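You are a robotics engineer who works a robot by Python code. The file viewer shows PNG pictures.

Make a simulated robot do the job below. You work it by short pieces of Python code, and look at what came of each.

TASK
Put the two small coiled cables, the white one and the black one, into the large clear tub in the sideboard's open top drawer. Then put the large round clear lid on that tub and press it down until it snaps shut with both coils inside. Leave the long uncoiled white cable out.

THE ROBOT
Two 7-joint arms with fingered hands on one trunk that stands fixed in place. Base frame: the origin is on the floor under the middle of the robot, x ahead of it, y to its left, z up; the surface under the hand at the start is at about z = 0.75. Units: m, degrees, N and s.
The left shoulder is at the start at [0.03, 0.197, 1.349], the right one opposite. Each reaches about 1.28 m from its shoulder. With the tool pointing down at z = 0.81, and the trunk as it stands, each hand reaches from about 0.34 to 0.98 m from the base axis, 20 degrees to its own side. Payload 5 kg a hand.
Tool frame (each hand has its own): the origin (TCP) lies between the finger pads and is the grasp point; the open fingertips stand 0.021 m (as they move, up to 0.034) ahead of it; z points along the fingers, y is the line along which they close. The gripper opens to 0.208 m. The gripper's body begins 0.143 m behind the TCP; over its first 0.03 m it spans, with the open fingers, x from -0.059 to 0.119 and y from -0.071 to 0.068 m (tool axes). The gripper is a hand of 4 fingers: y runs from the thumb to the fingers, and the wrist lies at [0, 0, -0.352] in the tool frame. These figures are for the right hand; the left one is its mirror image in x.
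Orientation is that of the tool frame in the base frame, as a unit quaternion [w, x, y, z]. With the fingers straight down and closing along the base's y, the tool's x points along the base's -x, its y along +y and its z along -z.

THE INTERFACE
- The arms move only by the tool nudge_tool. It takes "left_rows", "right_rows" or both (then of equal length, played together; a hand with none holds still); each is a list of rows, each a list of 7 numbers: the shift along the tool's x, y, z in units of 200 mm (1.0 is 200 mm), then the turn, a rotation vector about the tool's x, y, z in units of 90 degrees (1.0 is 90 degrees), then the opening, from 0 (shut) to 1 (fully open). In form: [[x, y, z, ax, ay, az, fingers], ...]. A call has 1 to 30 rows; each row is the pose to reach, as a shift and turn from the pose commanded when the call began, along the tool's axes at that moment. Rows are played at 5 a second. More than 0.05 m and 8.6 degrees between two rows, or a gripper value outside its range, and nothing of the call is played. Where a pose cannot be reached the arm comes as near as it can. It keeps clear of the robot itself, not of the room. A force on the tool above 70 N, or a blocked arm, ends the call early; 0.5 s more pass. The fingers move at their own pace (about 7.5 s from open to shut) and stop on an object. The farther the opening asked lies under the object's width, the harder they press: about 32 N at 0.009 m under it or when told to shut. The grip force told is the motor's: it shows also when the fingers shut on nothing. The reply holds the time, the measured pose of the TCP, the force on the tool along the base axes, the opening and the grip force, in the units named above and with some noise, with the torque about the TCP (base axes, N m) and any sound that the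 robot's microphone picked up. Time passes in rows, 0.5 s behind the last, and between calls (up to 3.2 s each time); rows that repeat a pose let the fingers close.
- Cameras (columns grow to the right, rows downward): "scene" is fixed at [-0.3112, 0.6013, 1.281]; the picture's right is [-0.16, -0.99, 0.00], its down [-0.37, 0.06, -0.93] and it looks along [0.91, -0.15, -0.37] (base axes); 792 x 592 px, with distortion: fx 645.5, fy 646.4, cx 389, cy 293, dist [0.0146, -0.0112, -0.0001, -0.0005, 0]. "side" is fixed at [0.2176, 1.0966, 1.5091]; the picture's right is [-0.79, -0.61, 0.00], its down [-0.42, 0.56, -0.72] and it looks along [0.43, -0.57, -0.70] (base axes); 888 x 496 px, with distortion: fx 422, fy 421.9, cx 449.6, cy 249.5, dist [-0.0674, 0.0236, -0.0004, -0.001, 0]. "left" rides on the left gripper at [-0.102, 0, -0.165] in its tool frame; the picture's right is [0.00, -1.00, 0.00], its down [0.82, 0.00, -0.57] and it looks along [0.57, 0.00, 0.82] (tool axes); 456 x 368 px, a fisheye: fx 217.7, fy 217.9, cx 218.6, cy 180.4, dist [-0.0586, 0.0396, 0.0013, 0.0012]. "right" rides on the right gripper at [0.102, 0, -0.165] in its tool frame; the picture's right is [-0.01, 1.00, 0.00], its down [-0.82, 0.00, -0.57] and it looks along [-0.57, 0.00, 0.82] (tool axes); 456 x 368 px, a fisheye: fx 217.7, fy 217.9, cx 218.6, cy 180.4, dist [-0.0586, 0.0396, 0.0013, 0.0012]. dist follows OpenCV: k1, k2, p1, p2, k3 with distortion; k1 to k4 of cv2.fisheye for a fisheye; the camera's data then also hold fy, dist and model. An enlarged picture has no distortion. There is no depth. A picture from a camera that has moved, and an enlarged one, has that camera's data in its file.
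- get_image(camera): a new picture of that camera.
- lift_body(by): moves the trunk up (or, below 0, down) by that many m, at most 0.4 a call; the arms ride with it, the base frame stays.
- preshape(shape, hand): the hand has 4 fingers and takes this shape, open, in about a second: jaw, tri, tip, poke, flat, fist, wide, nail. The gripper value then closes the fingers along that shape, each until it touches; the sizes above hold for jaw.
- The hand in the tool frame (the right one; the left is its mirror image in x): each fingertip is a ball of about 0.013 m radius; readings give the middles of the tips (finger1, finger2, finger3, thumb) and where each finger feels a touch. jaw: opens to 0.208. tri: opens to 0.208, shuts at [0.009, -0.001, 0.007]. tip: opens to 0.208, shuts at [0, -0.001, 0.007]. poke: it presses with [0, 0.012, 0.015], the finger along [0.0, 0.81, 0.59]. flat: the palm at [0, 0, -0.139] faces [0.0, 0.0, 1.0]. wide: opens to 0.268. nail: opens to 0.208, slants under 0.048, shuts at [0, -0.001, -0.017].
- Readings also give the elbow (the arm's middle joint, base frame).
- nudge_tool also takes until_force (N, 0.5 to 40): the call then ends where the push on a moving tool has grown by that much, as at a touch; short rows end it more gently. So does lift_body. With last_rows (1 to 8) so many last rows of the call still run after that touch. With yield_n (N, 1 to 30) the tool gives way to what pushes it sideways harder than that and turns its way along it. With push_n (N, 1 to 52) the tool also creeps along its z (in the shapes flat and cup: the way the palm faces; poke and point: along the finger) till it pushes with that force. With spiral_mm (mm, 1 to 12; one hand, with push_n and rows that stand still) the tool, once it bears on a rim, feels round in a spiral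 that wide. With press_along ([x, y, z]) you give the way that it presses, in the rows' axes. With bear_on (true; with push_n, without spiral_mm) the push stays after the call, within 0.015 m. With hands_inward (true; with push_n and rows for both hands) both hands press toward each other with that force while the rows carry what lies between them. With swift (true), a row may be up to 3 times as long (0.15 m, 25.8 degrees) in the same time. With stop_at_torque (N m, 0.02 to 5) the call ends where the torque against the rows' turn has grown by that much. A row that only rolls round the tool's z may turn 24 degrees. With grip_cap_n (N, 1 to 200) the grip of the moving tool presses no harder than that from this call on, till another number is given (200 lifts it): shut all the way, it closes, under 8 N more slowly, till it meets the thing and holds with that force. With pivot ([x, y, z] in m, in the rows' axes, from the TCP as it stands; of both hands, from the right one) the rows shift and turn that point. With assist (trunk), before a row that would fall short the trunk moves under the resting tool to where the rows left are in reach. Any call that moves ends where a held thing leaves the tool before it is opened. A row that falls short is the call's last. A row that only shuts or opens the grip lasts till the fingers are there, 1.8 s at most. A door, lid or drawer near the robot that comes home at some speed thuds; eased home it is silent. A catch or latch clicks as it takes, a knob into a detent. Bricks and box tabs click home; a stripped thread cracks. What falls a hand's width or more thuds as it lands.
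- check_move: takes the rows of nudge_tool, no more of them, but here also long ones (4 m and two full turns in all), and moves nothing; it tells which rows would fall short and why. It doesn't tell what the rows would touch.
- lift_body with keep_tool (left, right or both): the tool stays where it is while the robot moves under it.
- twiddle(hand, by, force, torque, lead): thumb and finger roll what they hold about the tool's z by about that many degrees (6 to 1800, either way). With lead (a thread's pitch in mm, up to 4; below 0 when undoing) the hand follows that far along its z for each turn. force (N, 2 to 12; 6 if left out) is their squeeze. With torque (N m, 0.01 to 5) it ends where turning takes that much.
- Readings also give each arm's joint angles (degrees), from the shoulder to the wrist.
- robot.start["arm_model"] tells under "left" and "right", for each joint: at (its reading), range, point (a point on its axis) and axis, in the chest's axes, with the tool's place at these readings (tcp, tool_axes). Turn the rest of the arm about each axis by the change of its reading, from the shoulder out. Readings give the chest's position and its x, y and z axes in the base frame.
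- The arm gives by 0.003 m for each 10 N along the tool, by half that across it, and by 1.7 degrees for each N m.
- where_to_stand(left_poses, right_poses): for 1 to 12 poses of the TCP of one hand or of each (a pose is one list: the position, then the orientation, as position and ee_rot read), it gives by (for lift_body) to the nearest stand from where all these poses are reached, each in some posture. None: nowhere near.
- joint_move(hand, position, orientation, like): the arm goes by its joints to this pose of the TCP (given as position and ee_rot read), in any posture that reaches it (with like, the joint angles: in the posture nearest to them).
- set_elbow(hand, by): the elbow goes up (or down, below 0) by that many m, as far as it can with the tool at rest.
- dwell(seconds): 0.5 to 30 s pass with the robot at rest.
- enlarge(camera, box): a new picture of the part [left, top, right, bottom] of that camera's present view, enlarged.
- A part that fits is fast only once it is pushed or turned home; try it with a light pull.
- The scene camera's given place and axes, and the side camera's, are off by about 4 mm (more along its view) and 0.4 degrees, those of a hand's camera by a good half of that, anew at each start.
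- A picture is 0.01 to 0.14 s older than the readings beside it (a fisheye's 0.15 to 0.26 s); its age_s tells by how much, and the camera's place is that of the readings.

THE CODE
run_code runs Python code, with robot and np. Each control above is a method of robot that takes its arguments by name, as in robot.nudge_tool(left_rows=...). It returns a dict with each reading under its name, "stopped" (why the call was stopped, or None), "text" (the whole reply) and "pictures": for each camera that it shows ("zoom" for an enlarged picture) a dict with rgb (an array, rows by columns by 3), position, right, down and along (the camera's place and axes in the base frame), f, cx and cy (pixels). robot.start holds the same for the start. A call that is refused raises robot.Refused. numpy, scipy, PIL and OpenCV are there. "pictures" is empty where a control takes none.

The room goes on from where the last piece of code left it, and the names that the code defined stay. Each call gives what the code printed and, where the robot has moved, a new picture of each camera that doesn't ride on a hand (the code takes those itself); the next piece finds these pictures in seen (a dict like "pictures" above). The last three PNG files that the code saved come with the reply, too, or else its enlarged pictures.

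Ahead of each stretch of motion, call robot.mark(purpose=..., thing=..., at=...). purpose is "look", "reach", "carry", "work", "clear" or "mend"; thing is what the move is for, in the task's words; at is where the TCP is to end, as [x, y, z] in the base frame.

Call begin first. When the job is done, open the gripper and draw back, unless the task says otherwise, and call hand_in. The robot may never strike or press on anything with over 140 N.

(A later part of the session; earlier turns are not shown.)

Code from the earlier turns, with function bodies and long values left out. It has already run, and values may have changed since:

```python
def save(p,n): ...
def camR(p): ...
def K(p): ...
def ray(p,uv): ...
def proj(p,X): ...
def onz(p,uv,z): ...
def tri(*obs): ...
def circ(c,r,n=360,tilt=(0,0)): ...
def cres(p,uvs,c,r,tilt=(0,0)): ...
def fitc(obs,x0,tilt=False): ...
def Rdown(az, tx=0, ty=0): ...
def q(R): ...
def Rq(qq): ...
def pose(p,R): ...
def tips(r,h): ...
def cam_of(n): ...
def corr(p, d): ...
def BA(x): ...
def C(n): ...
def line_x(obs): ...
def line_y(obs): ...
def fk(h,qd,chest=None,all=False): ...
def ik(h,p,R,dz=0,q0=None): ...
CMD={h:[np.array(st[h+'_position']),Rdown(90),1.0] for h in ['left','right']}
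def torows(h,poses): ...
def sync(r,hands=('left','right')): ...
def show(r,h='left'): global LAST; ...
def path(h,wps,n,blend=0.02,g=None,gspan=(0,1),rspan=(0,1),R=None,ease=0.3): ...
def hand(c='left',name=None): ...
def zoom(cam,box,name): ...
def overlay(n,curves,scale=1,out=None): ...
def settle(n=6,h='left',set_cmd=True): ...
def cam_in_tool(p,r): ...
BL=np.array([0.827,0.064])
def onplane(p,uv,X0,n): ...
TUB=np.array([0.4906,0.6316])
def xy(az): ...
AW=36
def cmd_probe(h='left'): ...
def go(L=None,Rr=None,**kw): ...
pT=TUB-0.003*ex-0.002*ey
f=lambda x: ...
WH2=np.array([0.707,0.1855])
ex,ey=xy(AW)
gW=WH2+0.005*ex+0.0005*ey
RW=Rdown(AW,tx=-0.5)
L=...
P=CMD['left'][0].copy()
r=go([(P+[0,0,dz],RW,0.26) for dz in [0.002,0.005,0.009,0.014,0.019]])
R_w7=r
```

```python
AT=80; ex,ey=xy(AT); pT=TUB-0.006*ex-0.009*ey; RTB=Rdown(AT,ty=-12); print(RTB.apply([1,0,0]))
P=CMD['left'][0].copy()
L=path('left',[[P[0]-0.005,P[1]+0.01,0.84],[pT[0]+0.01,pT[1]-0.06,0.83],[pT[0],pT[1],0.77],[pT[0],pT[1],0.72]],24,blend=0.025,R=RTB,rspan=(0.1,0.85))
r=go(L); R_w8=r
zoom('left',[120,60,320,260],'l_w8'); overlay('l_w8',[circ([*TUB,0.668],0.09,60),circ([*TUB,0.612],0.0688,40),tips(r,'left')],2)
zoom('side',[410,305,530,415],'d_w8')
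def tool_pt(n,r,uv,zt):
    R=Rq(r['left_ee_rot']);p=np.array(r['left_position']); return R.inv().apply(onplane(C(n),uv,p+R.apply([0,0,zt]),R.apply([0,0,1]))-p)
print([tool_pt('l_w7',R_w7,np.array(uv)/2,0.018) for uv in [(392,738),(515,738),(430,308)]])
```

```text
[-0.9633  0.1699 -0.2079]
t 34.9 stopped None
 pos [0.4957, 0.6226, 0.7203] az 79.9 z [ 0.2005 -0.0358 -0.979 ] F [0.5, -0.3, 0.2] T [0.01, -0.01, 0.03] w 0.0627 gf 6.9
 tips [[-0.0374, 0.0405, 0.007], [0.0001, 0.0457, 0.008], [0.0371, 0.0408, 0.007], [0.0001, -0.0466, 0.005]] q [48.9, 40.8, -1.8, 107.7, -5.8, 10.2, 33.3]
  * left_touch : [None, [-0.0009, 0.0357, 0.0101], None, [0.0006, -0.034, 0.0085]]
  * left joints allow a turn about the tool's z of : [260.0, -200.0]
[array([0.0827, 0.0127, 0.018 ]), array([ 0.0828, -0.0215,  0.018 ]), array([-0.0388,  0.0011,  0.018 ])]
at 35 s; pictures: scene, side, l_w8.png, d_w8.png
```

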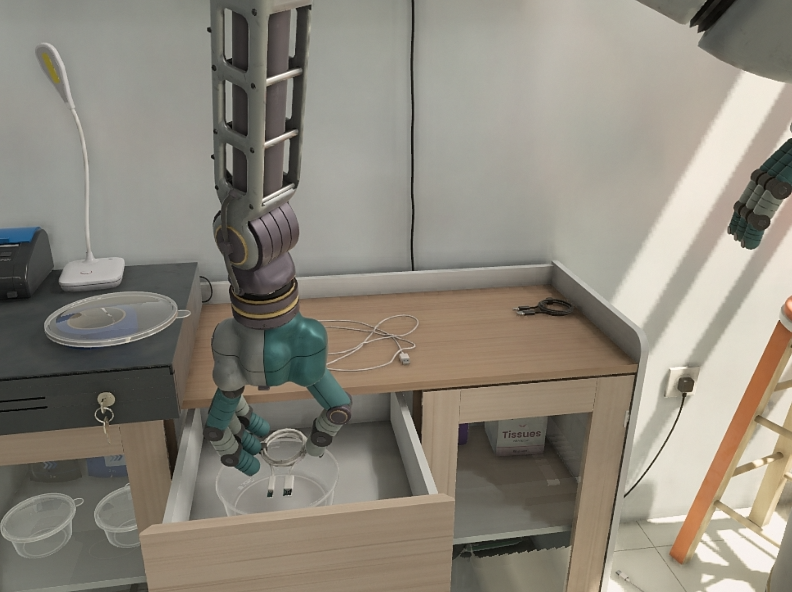

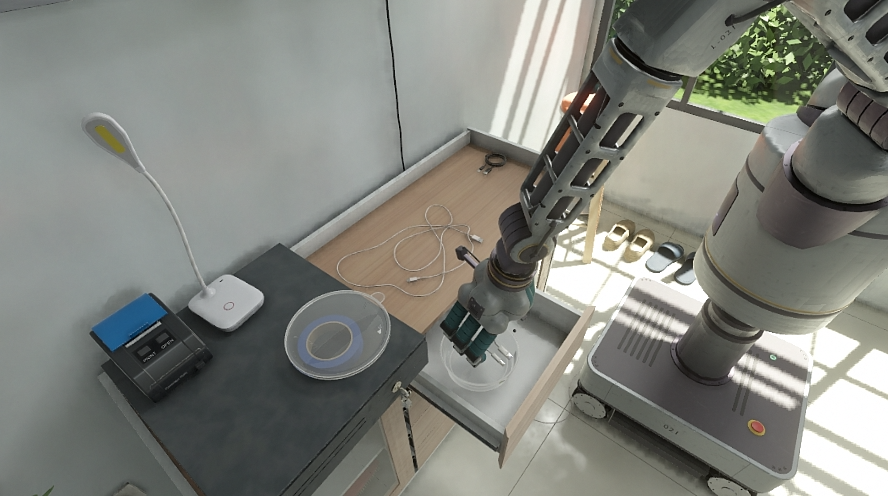

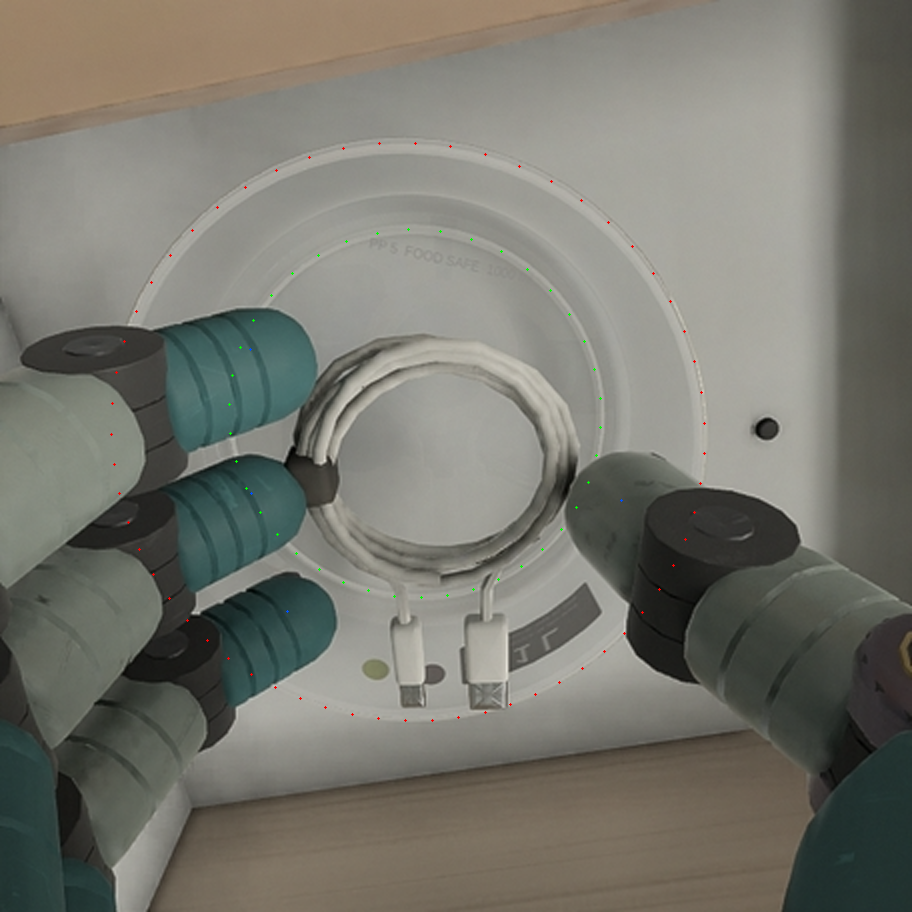

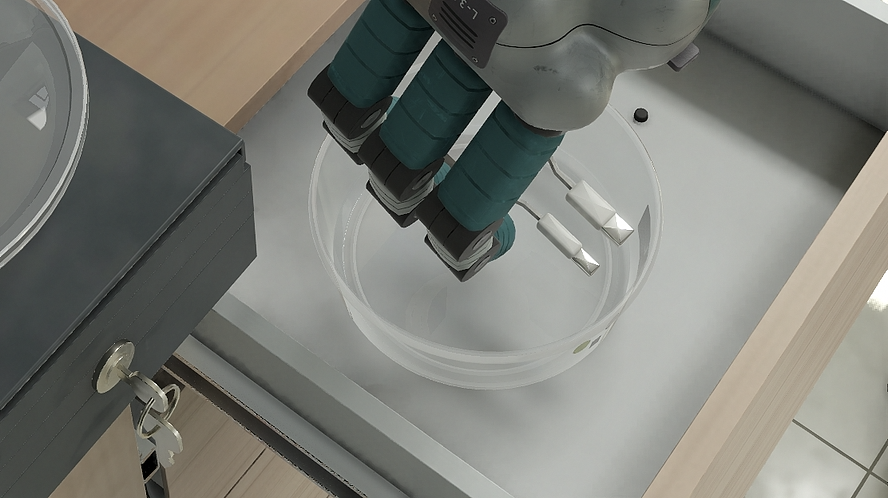

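```python
A,e=tri((C('d_w8'),(635,229)),(C('l_w8'),(508/2,708/2))); print(A,e,A[:2]-TUB,np.linalg.norm(A[:2]-TUB))
B,e=tri((C('d_w8'),(590,275)),(C('l_w8'),(402/2,706/2))); print(B,e,np.linalg.norm(B[:2]-TUB))
print('floor r',np.linalg.norm(onz(C('l_w8'),(420/2,194/2),0.615)[:2]-TUB),np.linalg.norm(onz(C('l_w8'),(420/2,211/2),0.610)[:2]-TUB),np.linalg.norm(onz(C('l_w8'),(631/2,410/2),0.615)[:2]-TUB))
print('dot',tri((C('d_w8'),(641,113)),(C('l_w8'),(768/2,428/2))))
print('edge',onz(C('l_w8'),(100/2,109/2),0.75),onz(C('l_w8'),(500/2,26/2),0.75))
```

```text
[0.4149 0.6129 0.6895] [0.0006, 0.0006] [-0.0757 -0.0187] 0.07800149023310739
[0.4196 0.6464 0.6866] [0.0006, 0.0006] 0.07252109649571274
floor r 0.07939904591501064 0.07435244231892768 0.07957628477670975
dot (array([0.4692, 0.503 , 0.6157]), [0.0003, 0.0003])
edge [0.5853 0.6625 0.75  ] [0.5854 0.5946 0.75  ]
at 35 s; pictures: none, as the robot has not moved
```

```python
pT2=pT+[0.004,0.0005]
robot.mark(purpose='carry',thing='white coiled cable',at=[float(pT2[0]),float(pT2[1]),0.655])
L=path('left',[[pT2[0],pT2[1],0.705],[pT2[0],pT2[1],0.655]],13,blend=0.004,ease=0.15)
r=go(L,until_force=3)
if not r['stopped'] and r['left_touch'][0] is None and r['left_touch'][2] is None:
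    P=CMD['left'][0].copy()
    robot.mark(purpose='clear',thing='white coiled cable',at=[float(v) for v in P])
    r=go([(P,RTB,0.36)]*2)
zoom('left',[120,60,320,260],'l_w9'); overlay('l_w9',[circ([*TUB,0.668],0.09,60),circ([*TUB,0.612],0.0688,40),tips(r,'left')],2)
zoom('side',[410,305,530,415],'d_w9')
```

```text
t 38.2 stopped None
 pos [0.4994, 0.6202, 0.6557] az 80.0 z [ 0.2062 -0.0381 -0.9778] F [-0.3, -0.6, -0.1] T [0.02, 0.01, 0.01] w 0.0627 gf 6.8
 tips [[-0.0374, 0.0405, 0.007], [0.0001, 0.0457, 0.008], [0.0371, 0.0408, 0.007], [0.0001, -0.0466, 0.005]] q [50.8, 48.1, -0.9, 103.6, -5.6, 7.0, 32.0]
  * left_touch : [None, [-0.0005, 0.0354, 0.0105], None, [0.001, -0.0338, 0.0099]]
  * left joints allow a turn about the tool's z of : [260.0, -210.0]
t 39.9 stopped None
 pos [0.499, 0.62, 0.656] az 79.9 z [ 0.206  -0.04   -0.9777] F [0.2, -0.2, 1.3] T [-0.09, 0.03, 0.02] w 0.0733 gf 0.0
 tips [[-0.0371, 0.0494, 0.0079], [0.0001, 0.0503, 0.0088], [0.0372, 0.0486, 0.0087], [-0.0001, -0.0509, 0.0052]] q [50.8, 48.0, -0.9, 103.6, -5.6, 7.1, 32.0]
  * left_mean force : [-0.02, -0.24, 0.54]
  * left_touch : [None, None, [0.0441, 0.085, -0.0231], [-0.0004, -0.0736, -0.0117]]
  * right_mean force : [0.08, 0.09, -0.02]
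  * left joints allow a turn about the tool's z of : [260.0, -210.0]
at 40 s; pictures: scene, side, l_w9.png, d_w9.png
```

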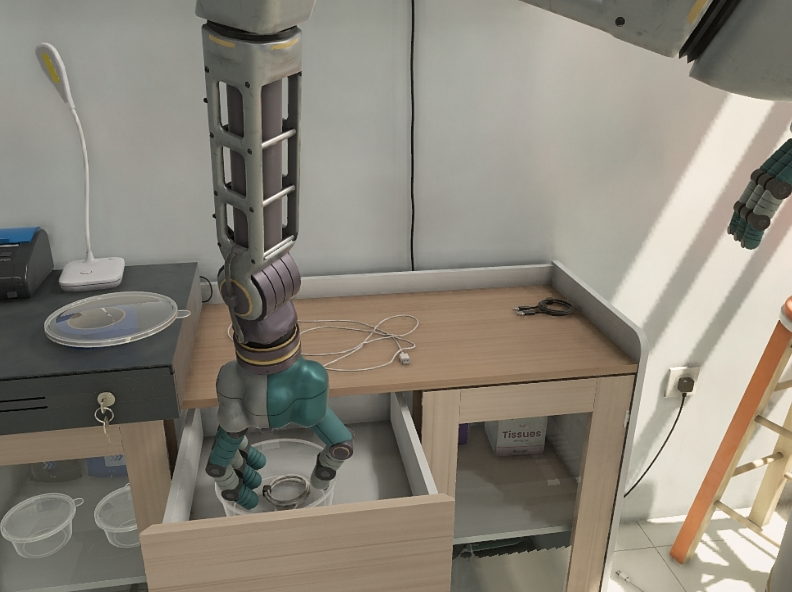

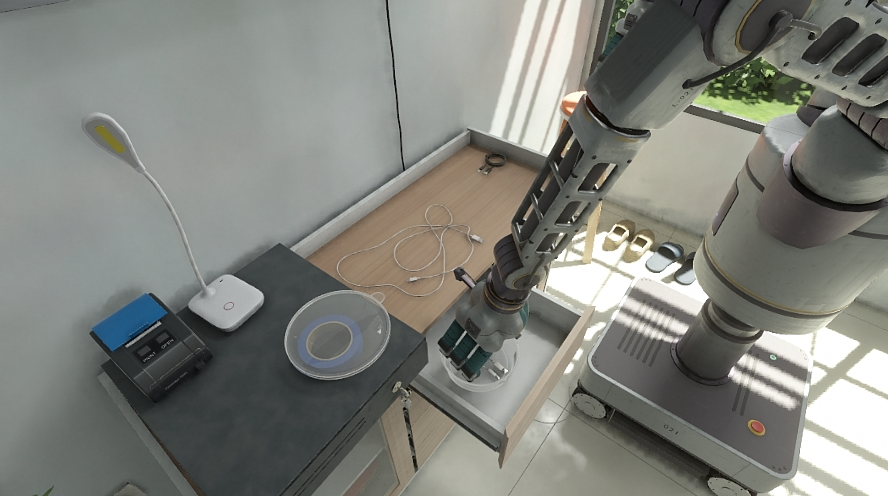

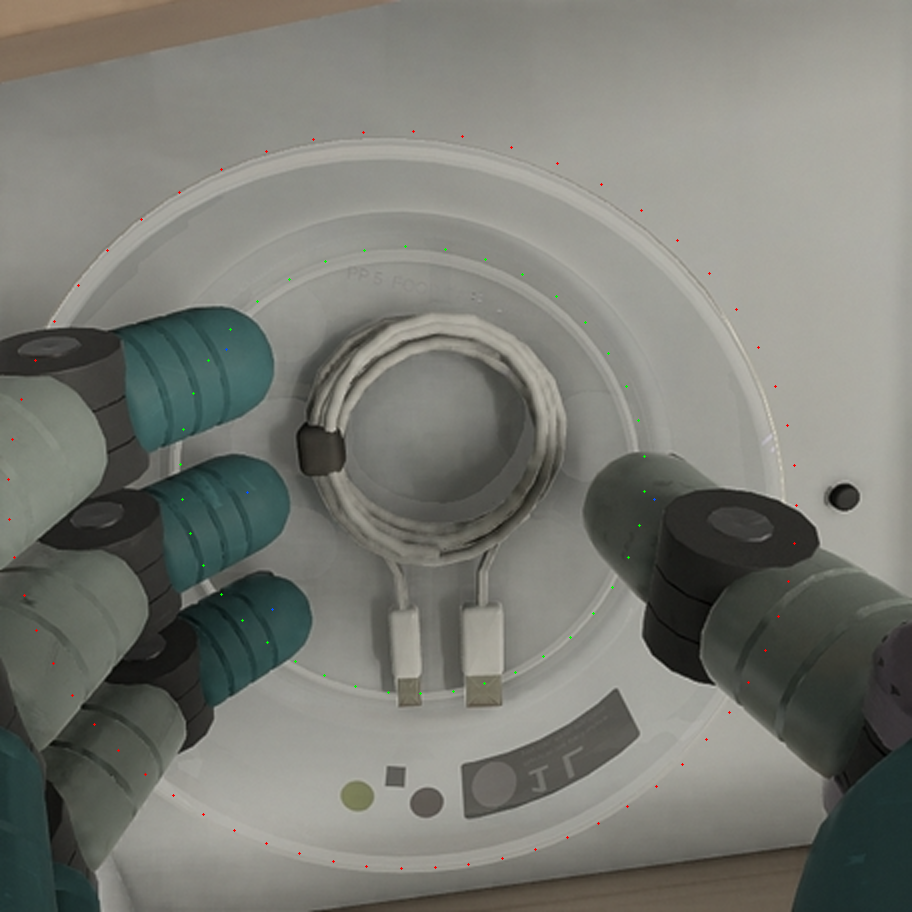

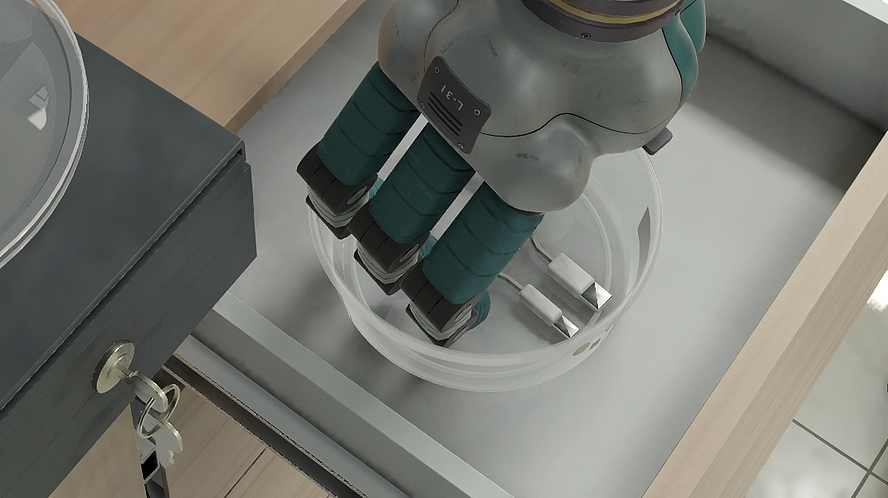

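```python
AB=12; ex,ey=xy(AB); gB=BL+0.005*ex; RB=Rdown(AB,tx=-0.5)
robot.mark(purpose='reach',thing='black coiled cable',at=[float(gB[0]),float(gB[1]),0.773])
P=CMD['left'][0].copy()
L=path('left',[[P[0],P[1],0.84],[gB[0]-0.02,gB[1]+0.04,0.89],[gB[0],gB[1],0.835]],27,blend=0.03,R=RB,rspan=(0.25,0.92))
gs=[0.31]*8+list(np.linspace(0.31,0.405,8))+[0.405]*11
L=[(P+[0,0,0.001],RTB,0.31)]+[(p,R,g) for (p,R,_),g in zip(L,gs)]
print(robot.check_move(left_rows=torows('left',L))['text'])
r=go(L); R_b1=r
zoom('left',[130,50,310,230],'l_b1')
T=tips(r,'left'); T2=T.copy(); T2[:,2]=0.765
overlay('l_b1',[circ([*BL,0.757],0.0365,36),T,np.concatenate([circ(t,0.013,20) for t in T2]),[[x,0.016,0.805] for x in np.arange(.7,.96,.01)]],2)
```

```text
every row is in reach
left fingertips at the last pose, as now bent (base frame): [[0.883, 0.043, 0.828], [0.875, 0.08, 0.827], [0.865, 0.115, 0.828], [0.776, 0.059, 0.83]]
t 40.9 stopped stopped in row 4 (left hand): the held thing left the tool; the commanded pose is now the measured one
 pos [0.4984, 0.6227, 0.6721] az 79.8 z [ 0.2085 -0.0365 -0.9773] F [0.9, 0.0, 0.3] T [-0.01, -0.02, -0.02] w 0.0633 gf 0.1
 tips [[-0.0368, 0.0461, 0.0083], [-0.0002, 0.046, 0.0086], [0.0368, 0.0451, 0.0099], [-0.0004, -0.0464, 0.0065]] q [50.4, 46.2, -1.1, 104.7, -5.5, 7.5, 32.1]
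  * left joints allow a turn about the tool's z of : [260.0, -210.0]
  * stopped in row 4 (left hand) : the held thing left the tool; the commanded pose is now the measured one
 cmd now [0.4819 0.6399 0.6724]
at 41 s; pictures: scene, side, l_b1.png
```

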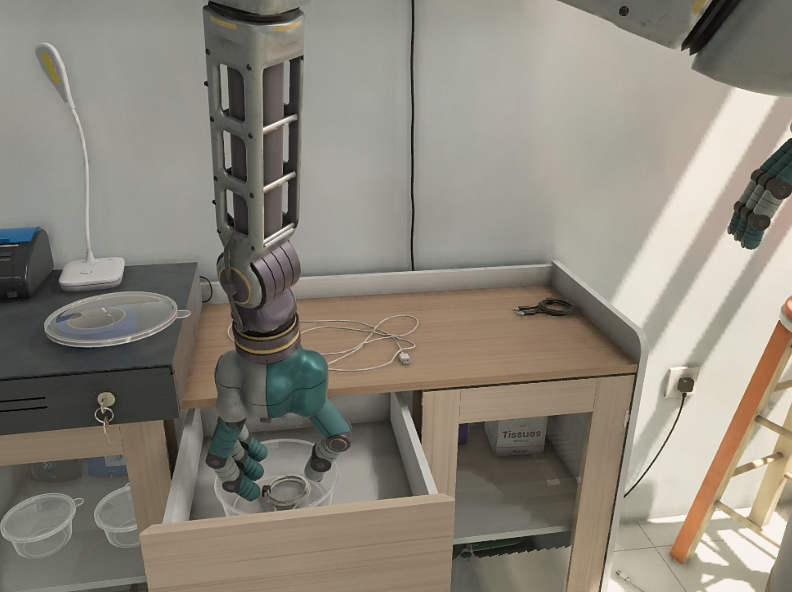

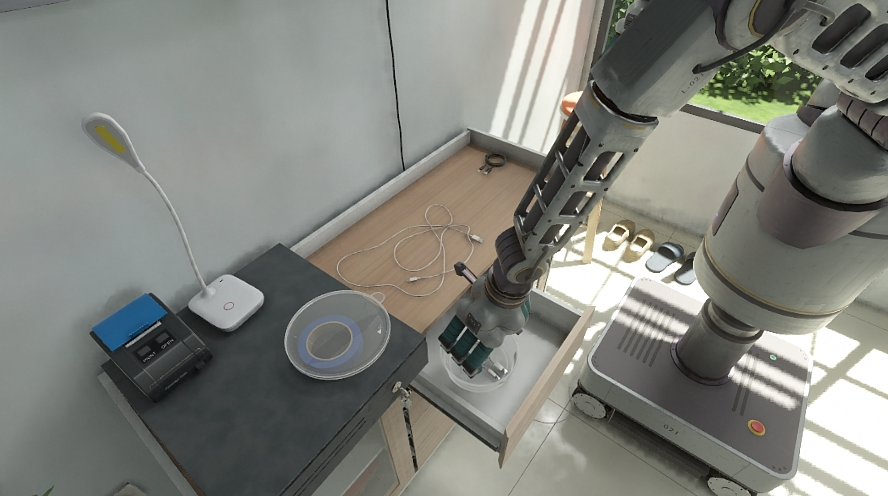

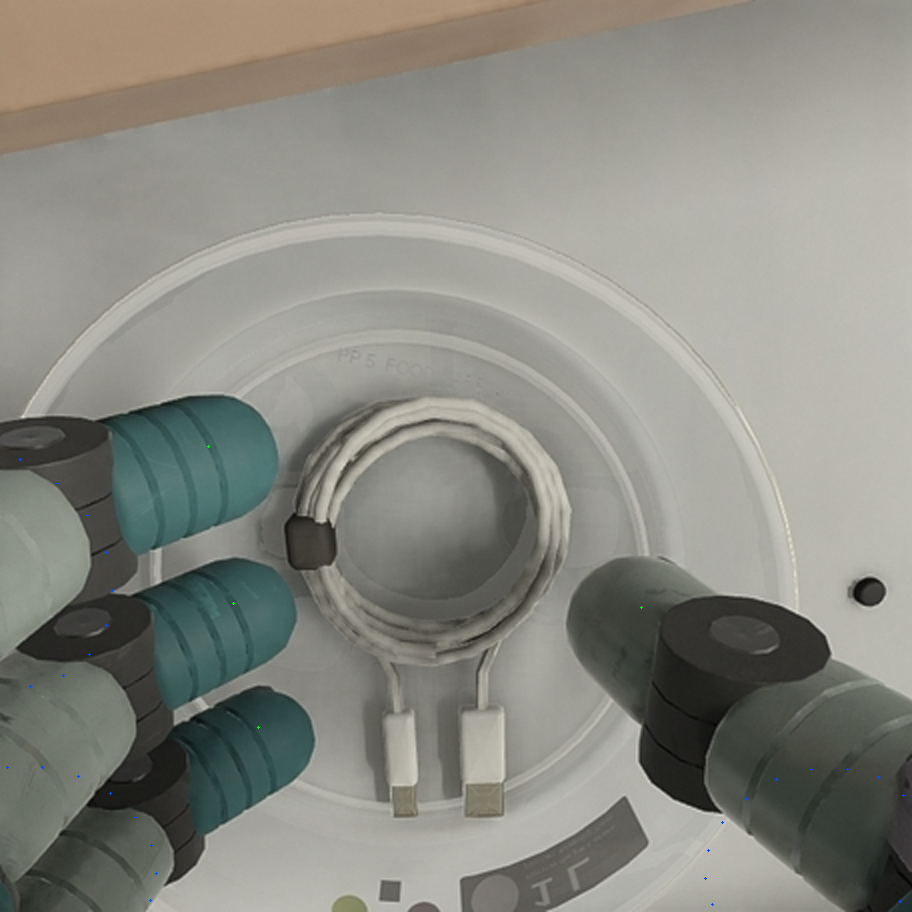

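```python
def go(L=None,Rr=None,**kw):
    a={}; R0=CMD['left'][1]
    if L: a['left_rows']=torows('left',L)
    if Rr: a['right_rows']=torows('right',Rr)
    r=robot.nudge_tool(**a,**kw)
    for h,P in (('left',L),('right',Rr)):
        if P: CMD[h]=[np.array(P[-1][0],float),P[-1][1],P[-1][2]]
    show(r)
    if r['stopped'] or 'push_n' in kw:
        if r['stopped'] and ('measured one' in r['stopped'] or (R0.inv()*CMD['left'][1]).magnitude()>0.005): CMD['left'][1]=Rq(r['left_ee_rot'])
        CMD['left'][0]=cmd_probe(); print(' cmd now',CMD['left'][0])
    return r
CMD['left']=[None,Rq(R_b1['left_ee_rot']),0.31]; CMD['left'][0]=cmd_probe(); P=CMD['left'][0].copy(); print(P)
L=path('left',[[P[0],P[1],0.84],[gB[0]-0.02,gB[1]+0.04,0.89],[gB[0],gB[1],0.835]],26,blend=0.03,R=RB,rspan=(0.24,0.92),g=0.405,gspan=(0.25,0.6))
r=go(L); R_b1=r
zoom('left',[130,50,310,230],'l_b1')
T=tips(r,'left'); T2=T.copy(); T2[:,2]=0.765
overlay('l_b1',[circ([*BL,0.757],0.0365,36),T,np.concatenate([circ(t,0.013,20) for t in T2]),[[x,0.016,0.805] for x in np.arange(.7,.96,.01)]],2)
```

```text
[0.4984 0.6225 0.6723]
t 47.4 stopped None
 pos [0.8278, 0.0696, 0.8335] az 12.3 z [ 0.0066  0.005  -1.    ] F [-0.5, -0.8, 0.3] T [0.05, -0.02, -0.01] w 0.0842 gf 0.1
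 tips [[-0.0371, 0.056, 0.0079], [-0.0005, 0.0532, 0.0085], [0.0372, 0.0555, 0.0085], [-0.0002, -0.0577, 0.005]] q [-8.6, 63.4, -2.4, 70.4, -23.5, 50.7, 35.5]
  * left joints allow a turn about the tool's z of : [220.0, -180.0]
at 47 s; pictures: scene, side, l_b1.png
```

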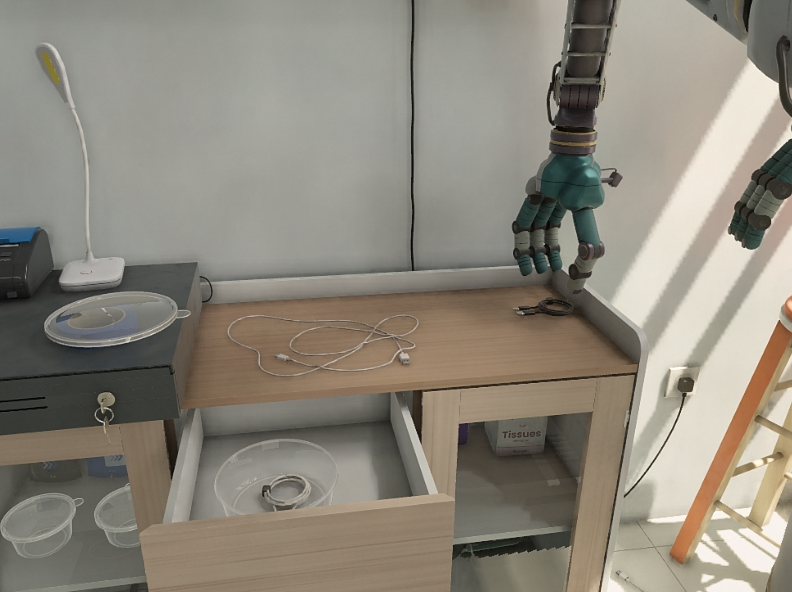

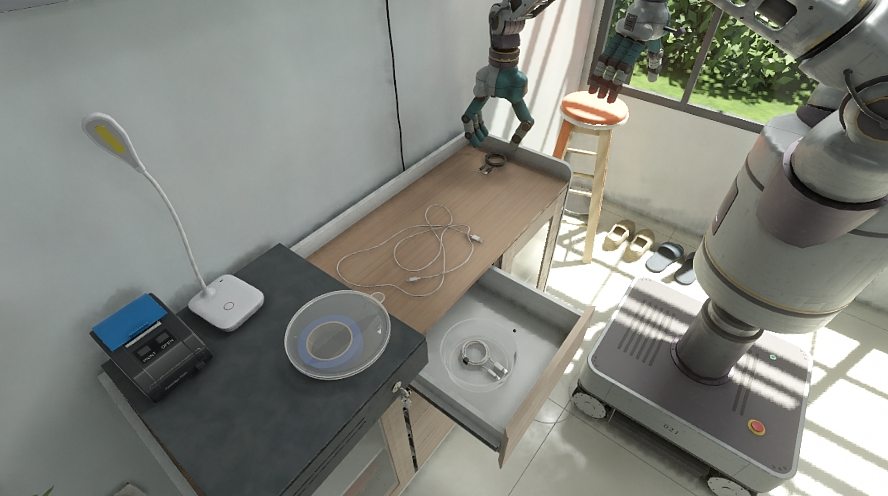

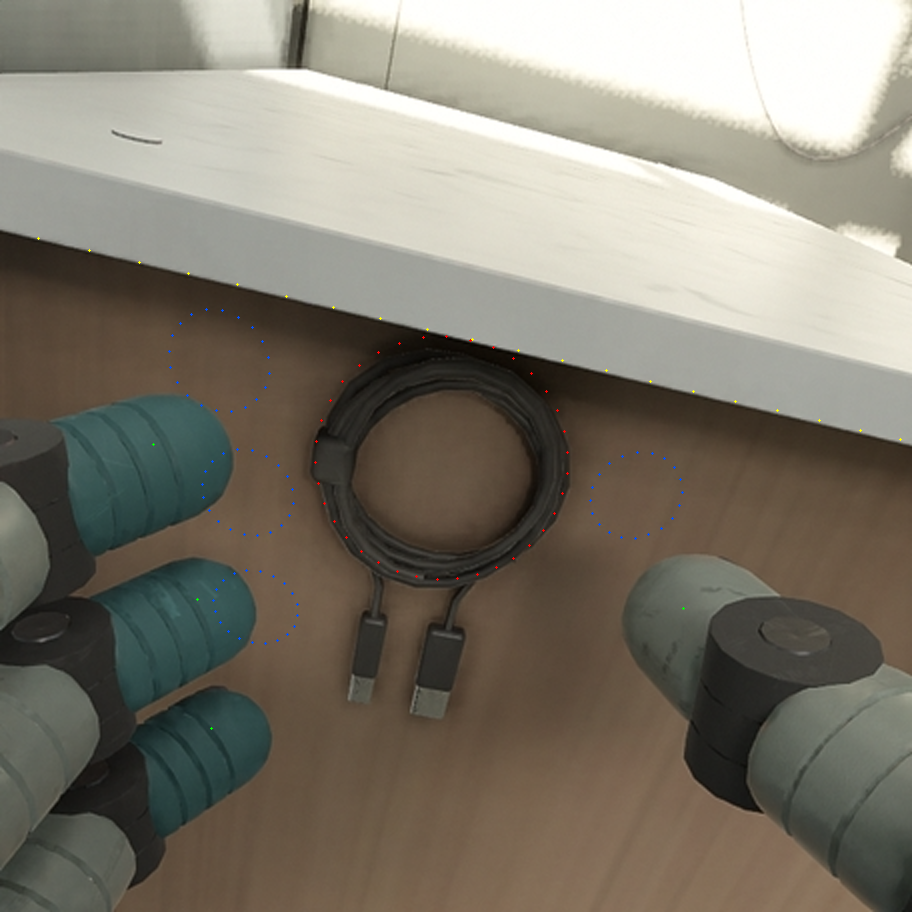

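```python
CMD['left'][0]=cmd_probe(); print(CMD['left'][0])
gB=BL+0.004*ex+0.0005*ey
r=go(path('left',[[gB[0],gB[1],0.774]],7,ease=0.45))
if not r['stopped'] and abs(r['left_ft_force'][2])<6:
    P=CMD['left'][0].copy()
    r=go([(P,RB,0.405)]*3+[(P,RB,0.26)]*3,grip_cap_n=7,push_n=4)
R_b2=r
zoom('scene',[500,262,600,337],'s_b2'); zoom('left',[130,70,310,250],'l_b2'); overlay('l_b2',[tips(r,'left')],2)
zoom('side',[420,305,540,405],'d_tub3');overlay('d_tub3',[circ([*TUB,0.668],0.0905,60)])
```

```text
[0.8275 0.0698 0.8347]
t 49.1 stopped None
 pos [0.8262, 0.0678, 0.7726] az 12.3 z [ 0.0066  0.005  -1.    ] F [1.0, 1.2, 1.1] T [-0.06, -0.03, 0.02] w 0.0842 gf 0.2
 tips [[-0.0371, 0.056, 0.0079], [-0.0005, 0.0532, 0.0085], [0.0372, 0.0555, 0.0085], [-0.0002, -0.0577, 0.005]] q [-7.6, 68.3, -3.2, 68.6, -23.7, 47.3, 35.5]
  * left_touch : [[-0.0391, 0.0548, 0.0231], [-0.0026, 0.0541, 0.0225], None, [-0.003, -0.0636, 0.0224]]
  * left joints allow a turn about the tool's z of : [220.0, -180.0]
t 51.2 stopped None
 pos [0.826, 0.0676, 0.773] az 12.3 z [ 0.0069  0.0022 -1.    ] F [-1.1, -0.7, 3.3] T [-0.07, 0.05, 0.0] w 0.0639 gf 7.6
 tips [[-0.0371, 0.0427, 0.0079], [-0.0006, 0.0473, 0.009], [0.0375, 0.042, 0.0079], [-0.0001, -0.0471, 0.006]] q [-7.5, 68.3, -3.1, 68.6, -23.6, 47.3, 35.4]
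  * left_mean force : [-0.63, -0.26, 4.07]
  * left_touch : [None, [0.0002, 0.0381, 0.0135], None, [-0.0017, -0.042, 0.0137]]
  * right_mean force : [0.21, 0.03, -0.01]
  * left joints allow a turn about the tool's z of : [220.0, -180.0]
 cmd now [0.8259 0.0679 0.7715]
at 51 s; pictures: scene, side, s_b2.png, l_b2.png, d_tub3.png
```

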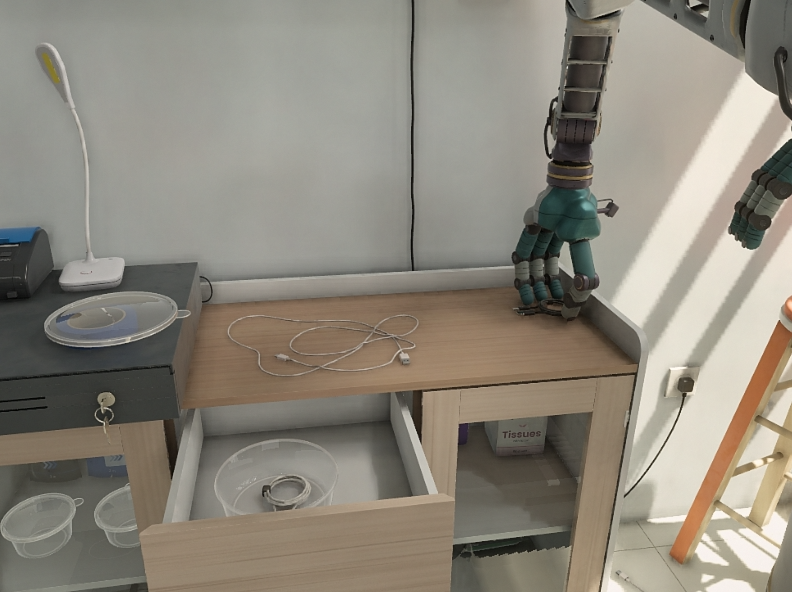

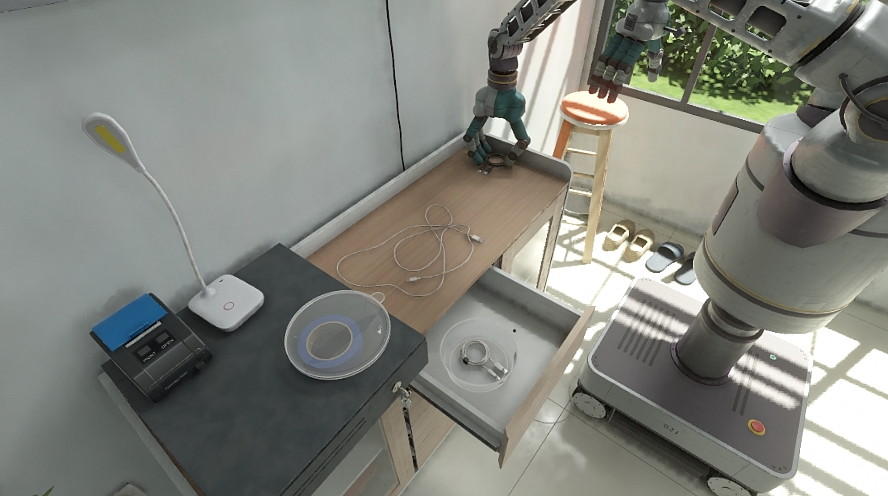

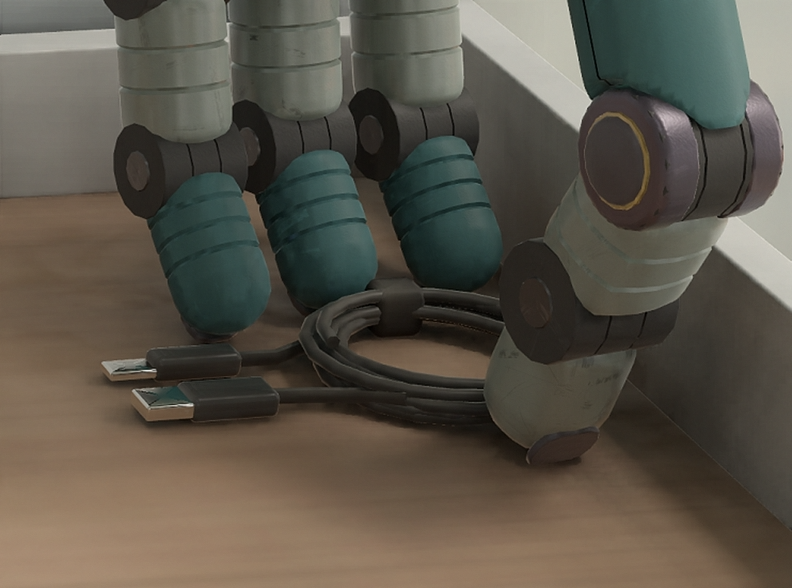

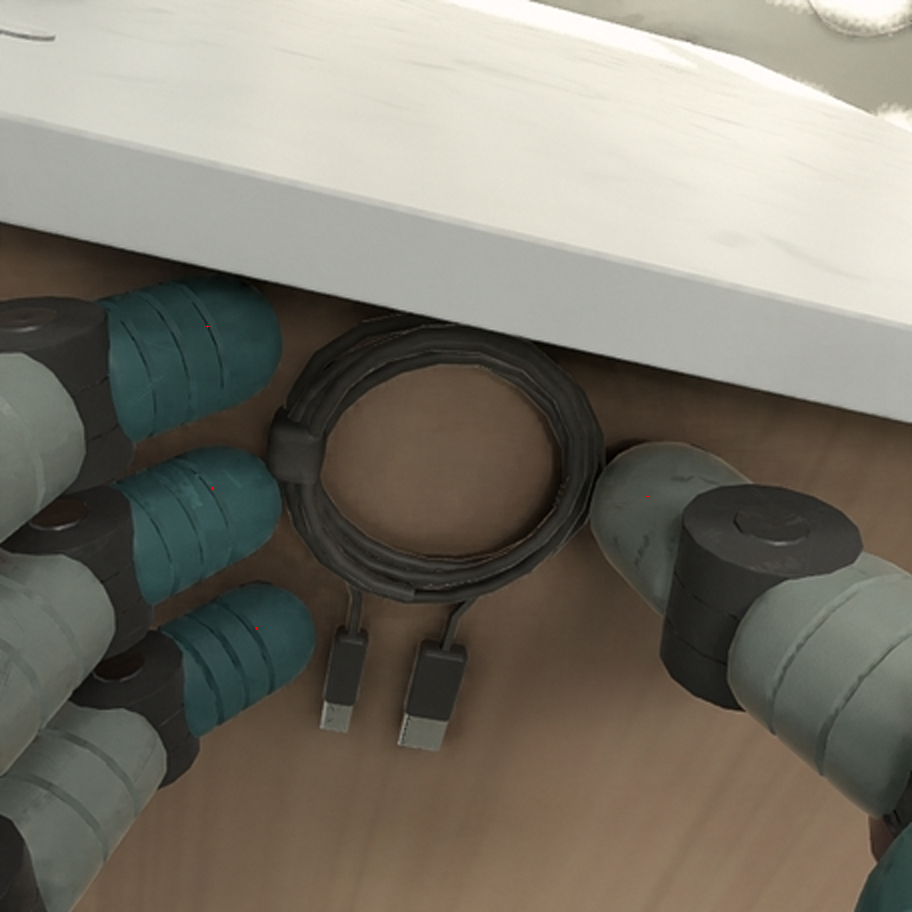

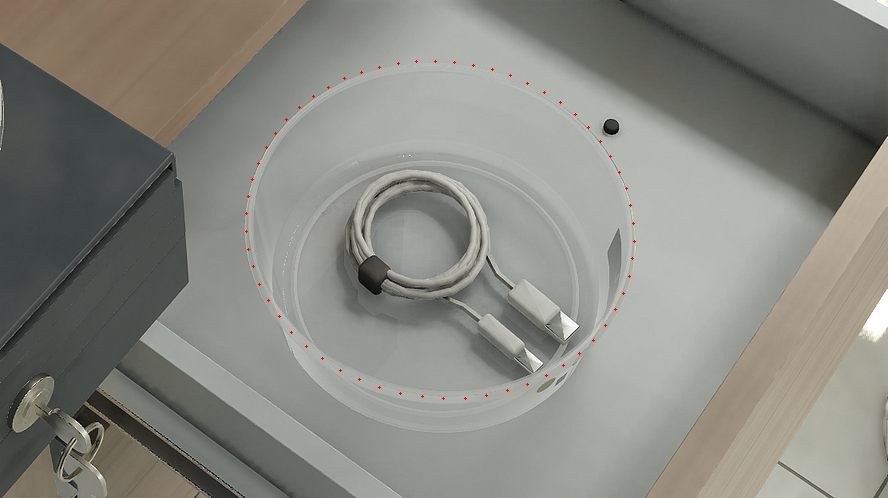

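```python
TUB=np.array([0.490,0.633]); ex,ey=xy(AT); pT=TUB-0.009*ex-0.009*ey
robot.mark(purpose='carry',thing='black coiled cable',at=[float(pT[0]),float(pT[1]),0.666])
P=CMD['left'][0].copy()
L=path('left',[[P[0],P[1]+0.002,0.80],[P[0]-0.01,P[1]+0.025,0.86],[pT[0]+0.01,pT[1]-0.06,0.835],[pT[0],pT[1],0.77],[pT[0],pT[1],0.72]],29,blend=0.022,R=RTB,rspan=(0.2,0.88),ease=0.36)
L=[(P+[0,0,0.002],RB,0.26)]+L
print([np.round(l[0][2]-P[2],4) for l in L[:8]])
r=go(L); R_b3=r
zoom('left',[120,60,320,260],'l_b3'); overlay('l_b3',[circ([*TUB,0.668],0.09,60),circ([*TUB,0.612],0.0688,40),tips(r,'left')],2)
zoom('side',[410,305,530,415],'d_b3')
```

```text
[np.float64(0.002), np.float64(0.004), np.float64(0.0117), np.float64(0.0232), np.float64(0.0382), np.float64(0.056), np.float64(0.0741), np.float64(0.0849)]
t 58.3 stopped None
 pos [0.4969, 0.6224, 0.7202] az 80.1 z [ 0.1989 -0.0332 -0.9795] F [-0.4, 0.7, -1.0] T [0.0, -0.01, 0.04] w 0.0623 gf 7.0
 tips [[-0.037, 0.0406, 0.0084], [-0.0006, 0.0473, 0.009], [0.0371, 0.0401, 0.0084], [-0.0002, -0.0476, 0.0058]] q [47.6, 40.9, -3.3, 107.5, -1.7, 10.4, 29.8]
  * left_touch : [None, [0.0002, 0.0361, 0.0111], None, [-0.0023, -0.0348, 0.0091]]
  * left joints allow a turn about the tool's z of : [260.0, -200.0]
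at 58 s; pictures: scene, side, l_b3.png, d_b3.png
```

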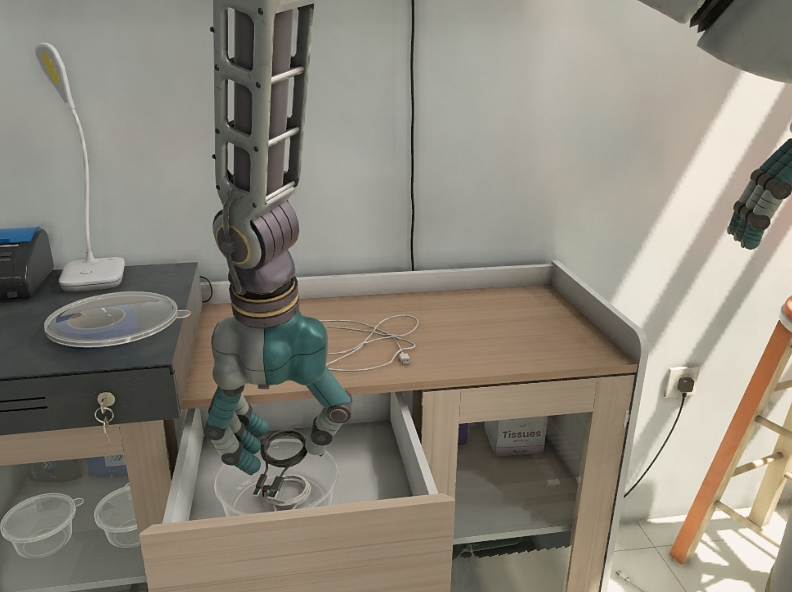

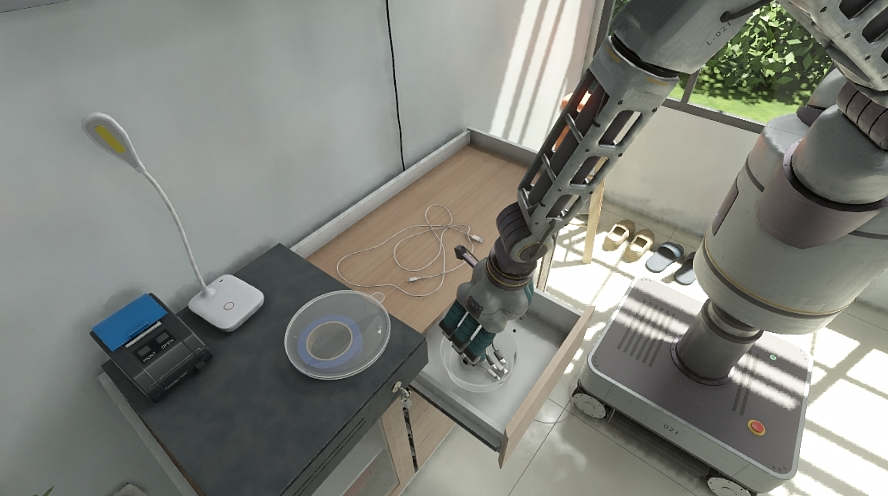

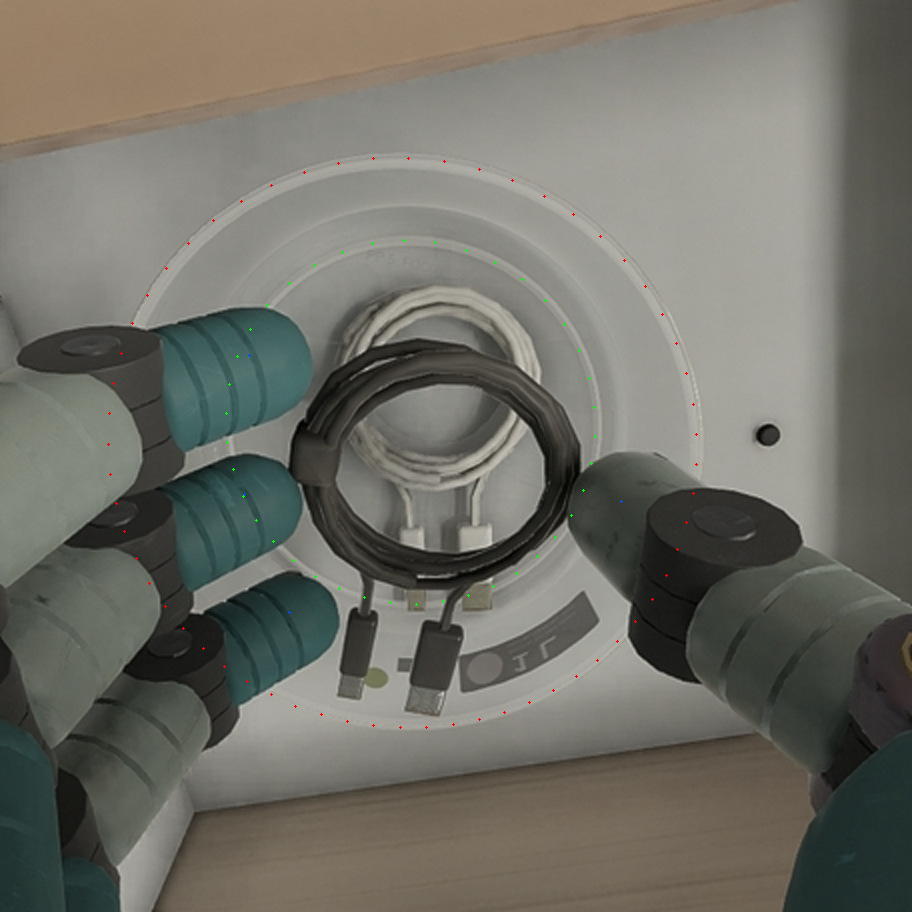

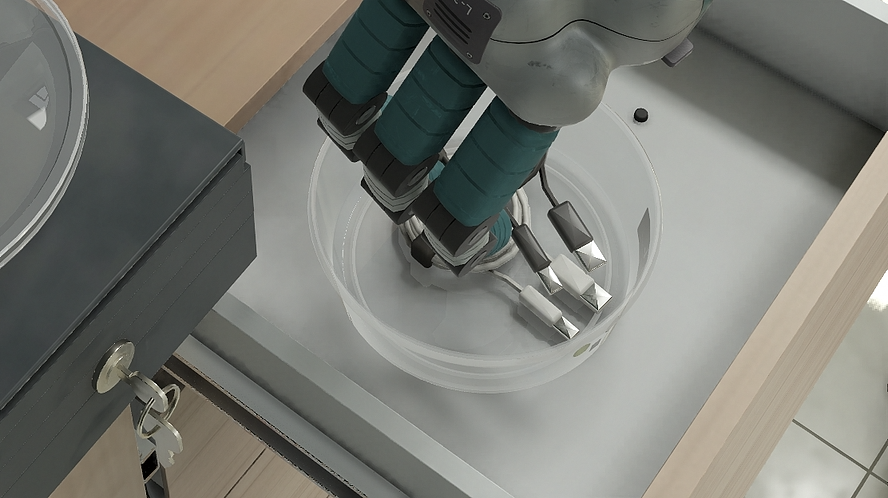

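```python
A,e=tri((C('d_b3'),(606,261)),(C('l_b3'),(441/2,715/2))); B,e2=tri((C('d_b3'),(553,294)),(C('l_b3'),(338/2,696/2)))
print(A,e,np.linalg.norm(A[:2]-TUB),B,e2,np.linalg.norm(B[:2]-TUB))
assert max(np.linalg.norm(A[:2]-TUB),np.linalg.norm(B[:2]-TUB))<0.079
pT2=pT+[0.001,-0.001]
L=path('left',[[pT2[0],pT2[1],0.666]],8,ease=0.4)
r=go(L)
if not r['stopped']:
    P=CMD['left'][0].copy()
    robot.mark(purpose='clear',thing='black coiled cable',at=[float(v) for v in P])
    r=go([(P,RTB,0.36)])
R_b4=r
zoom('left',[120,60,320,260],'l_b4'); overlay('l_b4',[circ([*TUB,0.668],0.09,60),circ([*TUB,0.612],0.0688,40),tips(r,'left')],2)
```

```text
[0.417  0.6343 0.6867] [0.0004, 0.0004] 0.07305154810714992 [0.4284 0.6652 0.6855] [0.0005, 0.0005] 0.0694926741122509
t 60.3 stopped None
 pos [0.4969, 0.6203, 0.6652] az 80.1 z [ 0.1989 -0.0332 -0.9795] F [-0.5, 1.1, -0.6] T [0.01, 0.03, -0.02] w 0.0623 gf 6.5
 tips [[-0.037, 0.0406, 0.0084], [-0.0006, 0.0473, 0.009], [0.0371, 0.0401, 0.0084], [-0.0002, -0.0476, 0.0058]] q [49.2, 46.9, -2.6, 104.5, -1.6, 7.4, 28.8]
  * left_touch : [None, [-0.0002, 0.0376, 0.01], None, [-0.0032, -0.0352, 0.0092]]
  * left joints allow a turn about the tool's z of : [260.0, -210.0]
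t 61.5 stopped None
 pos [0.4969, 0.6204, 0.6656] az 80.1 z [ 0.1989 -0.0332 -0.9795] F [-0.3, -0.2, 0.2] T [0.02, 0.02, 0.0] w 0.0746 gf 0.0
 tips [[-0.0368, 0.0498, 0.0081], [0.0001, 0.0506, 0.0081], [0.0367, 0.05, 0.0085], [0.0006, -0.0524, 0.0053]] q [49.2, 46.8, -2.6, 104.5, -1.6, 7.4, 28.8]
  * left_mean force : [0.15, -0.24, -0.4]
  * right_mean force : [-0.08, 0.07, 0.04]
  * left joints allow a turn about the tool's z of : [260.0, -210.0]
at 62 s; pictures: scene, side, l_b4.png
```

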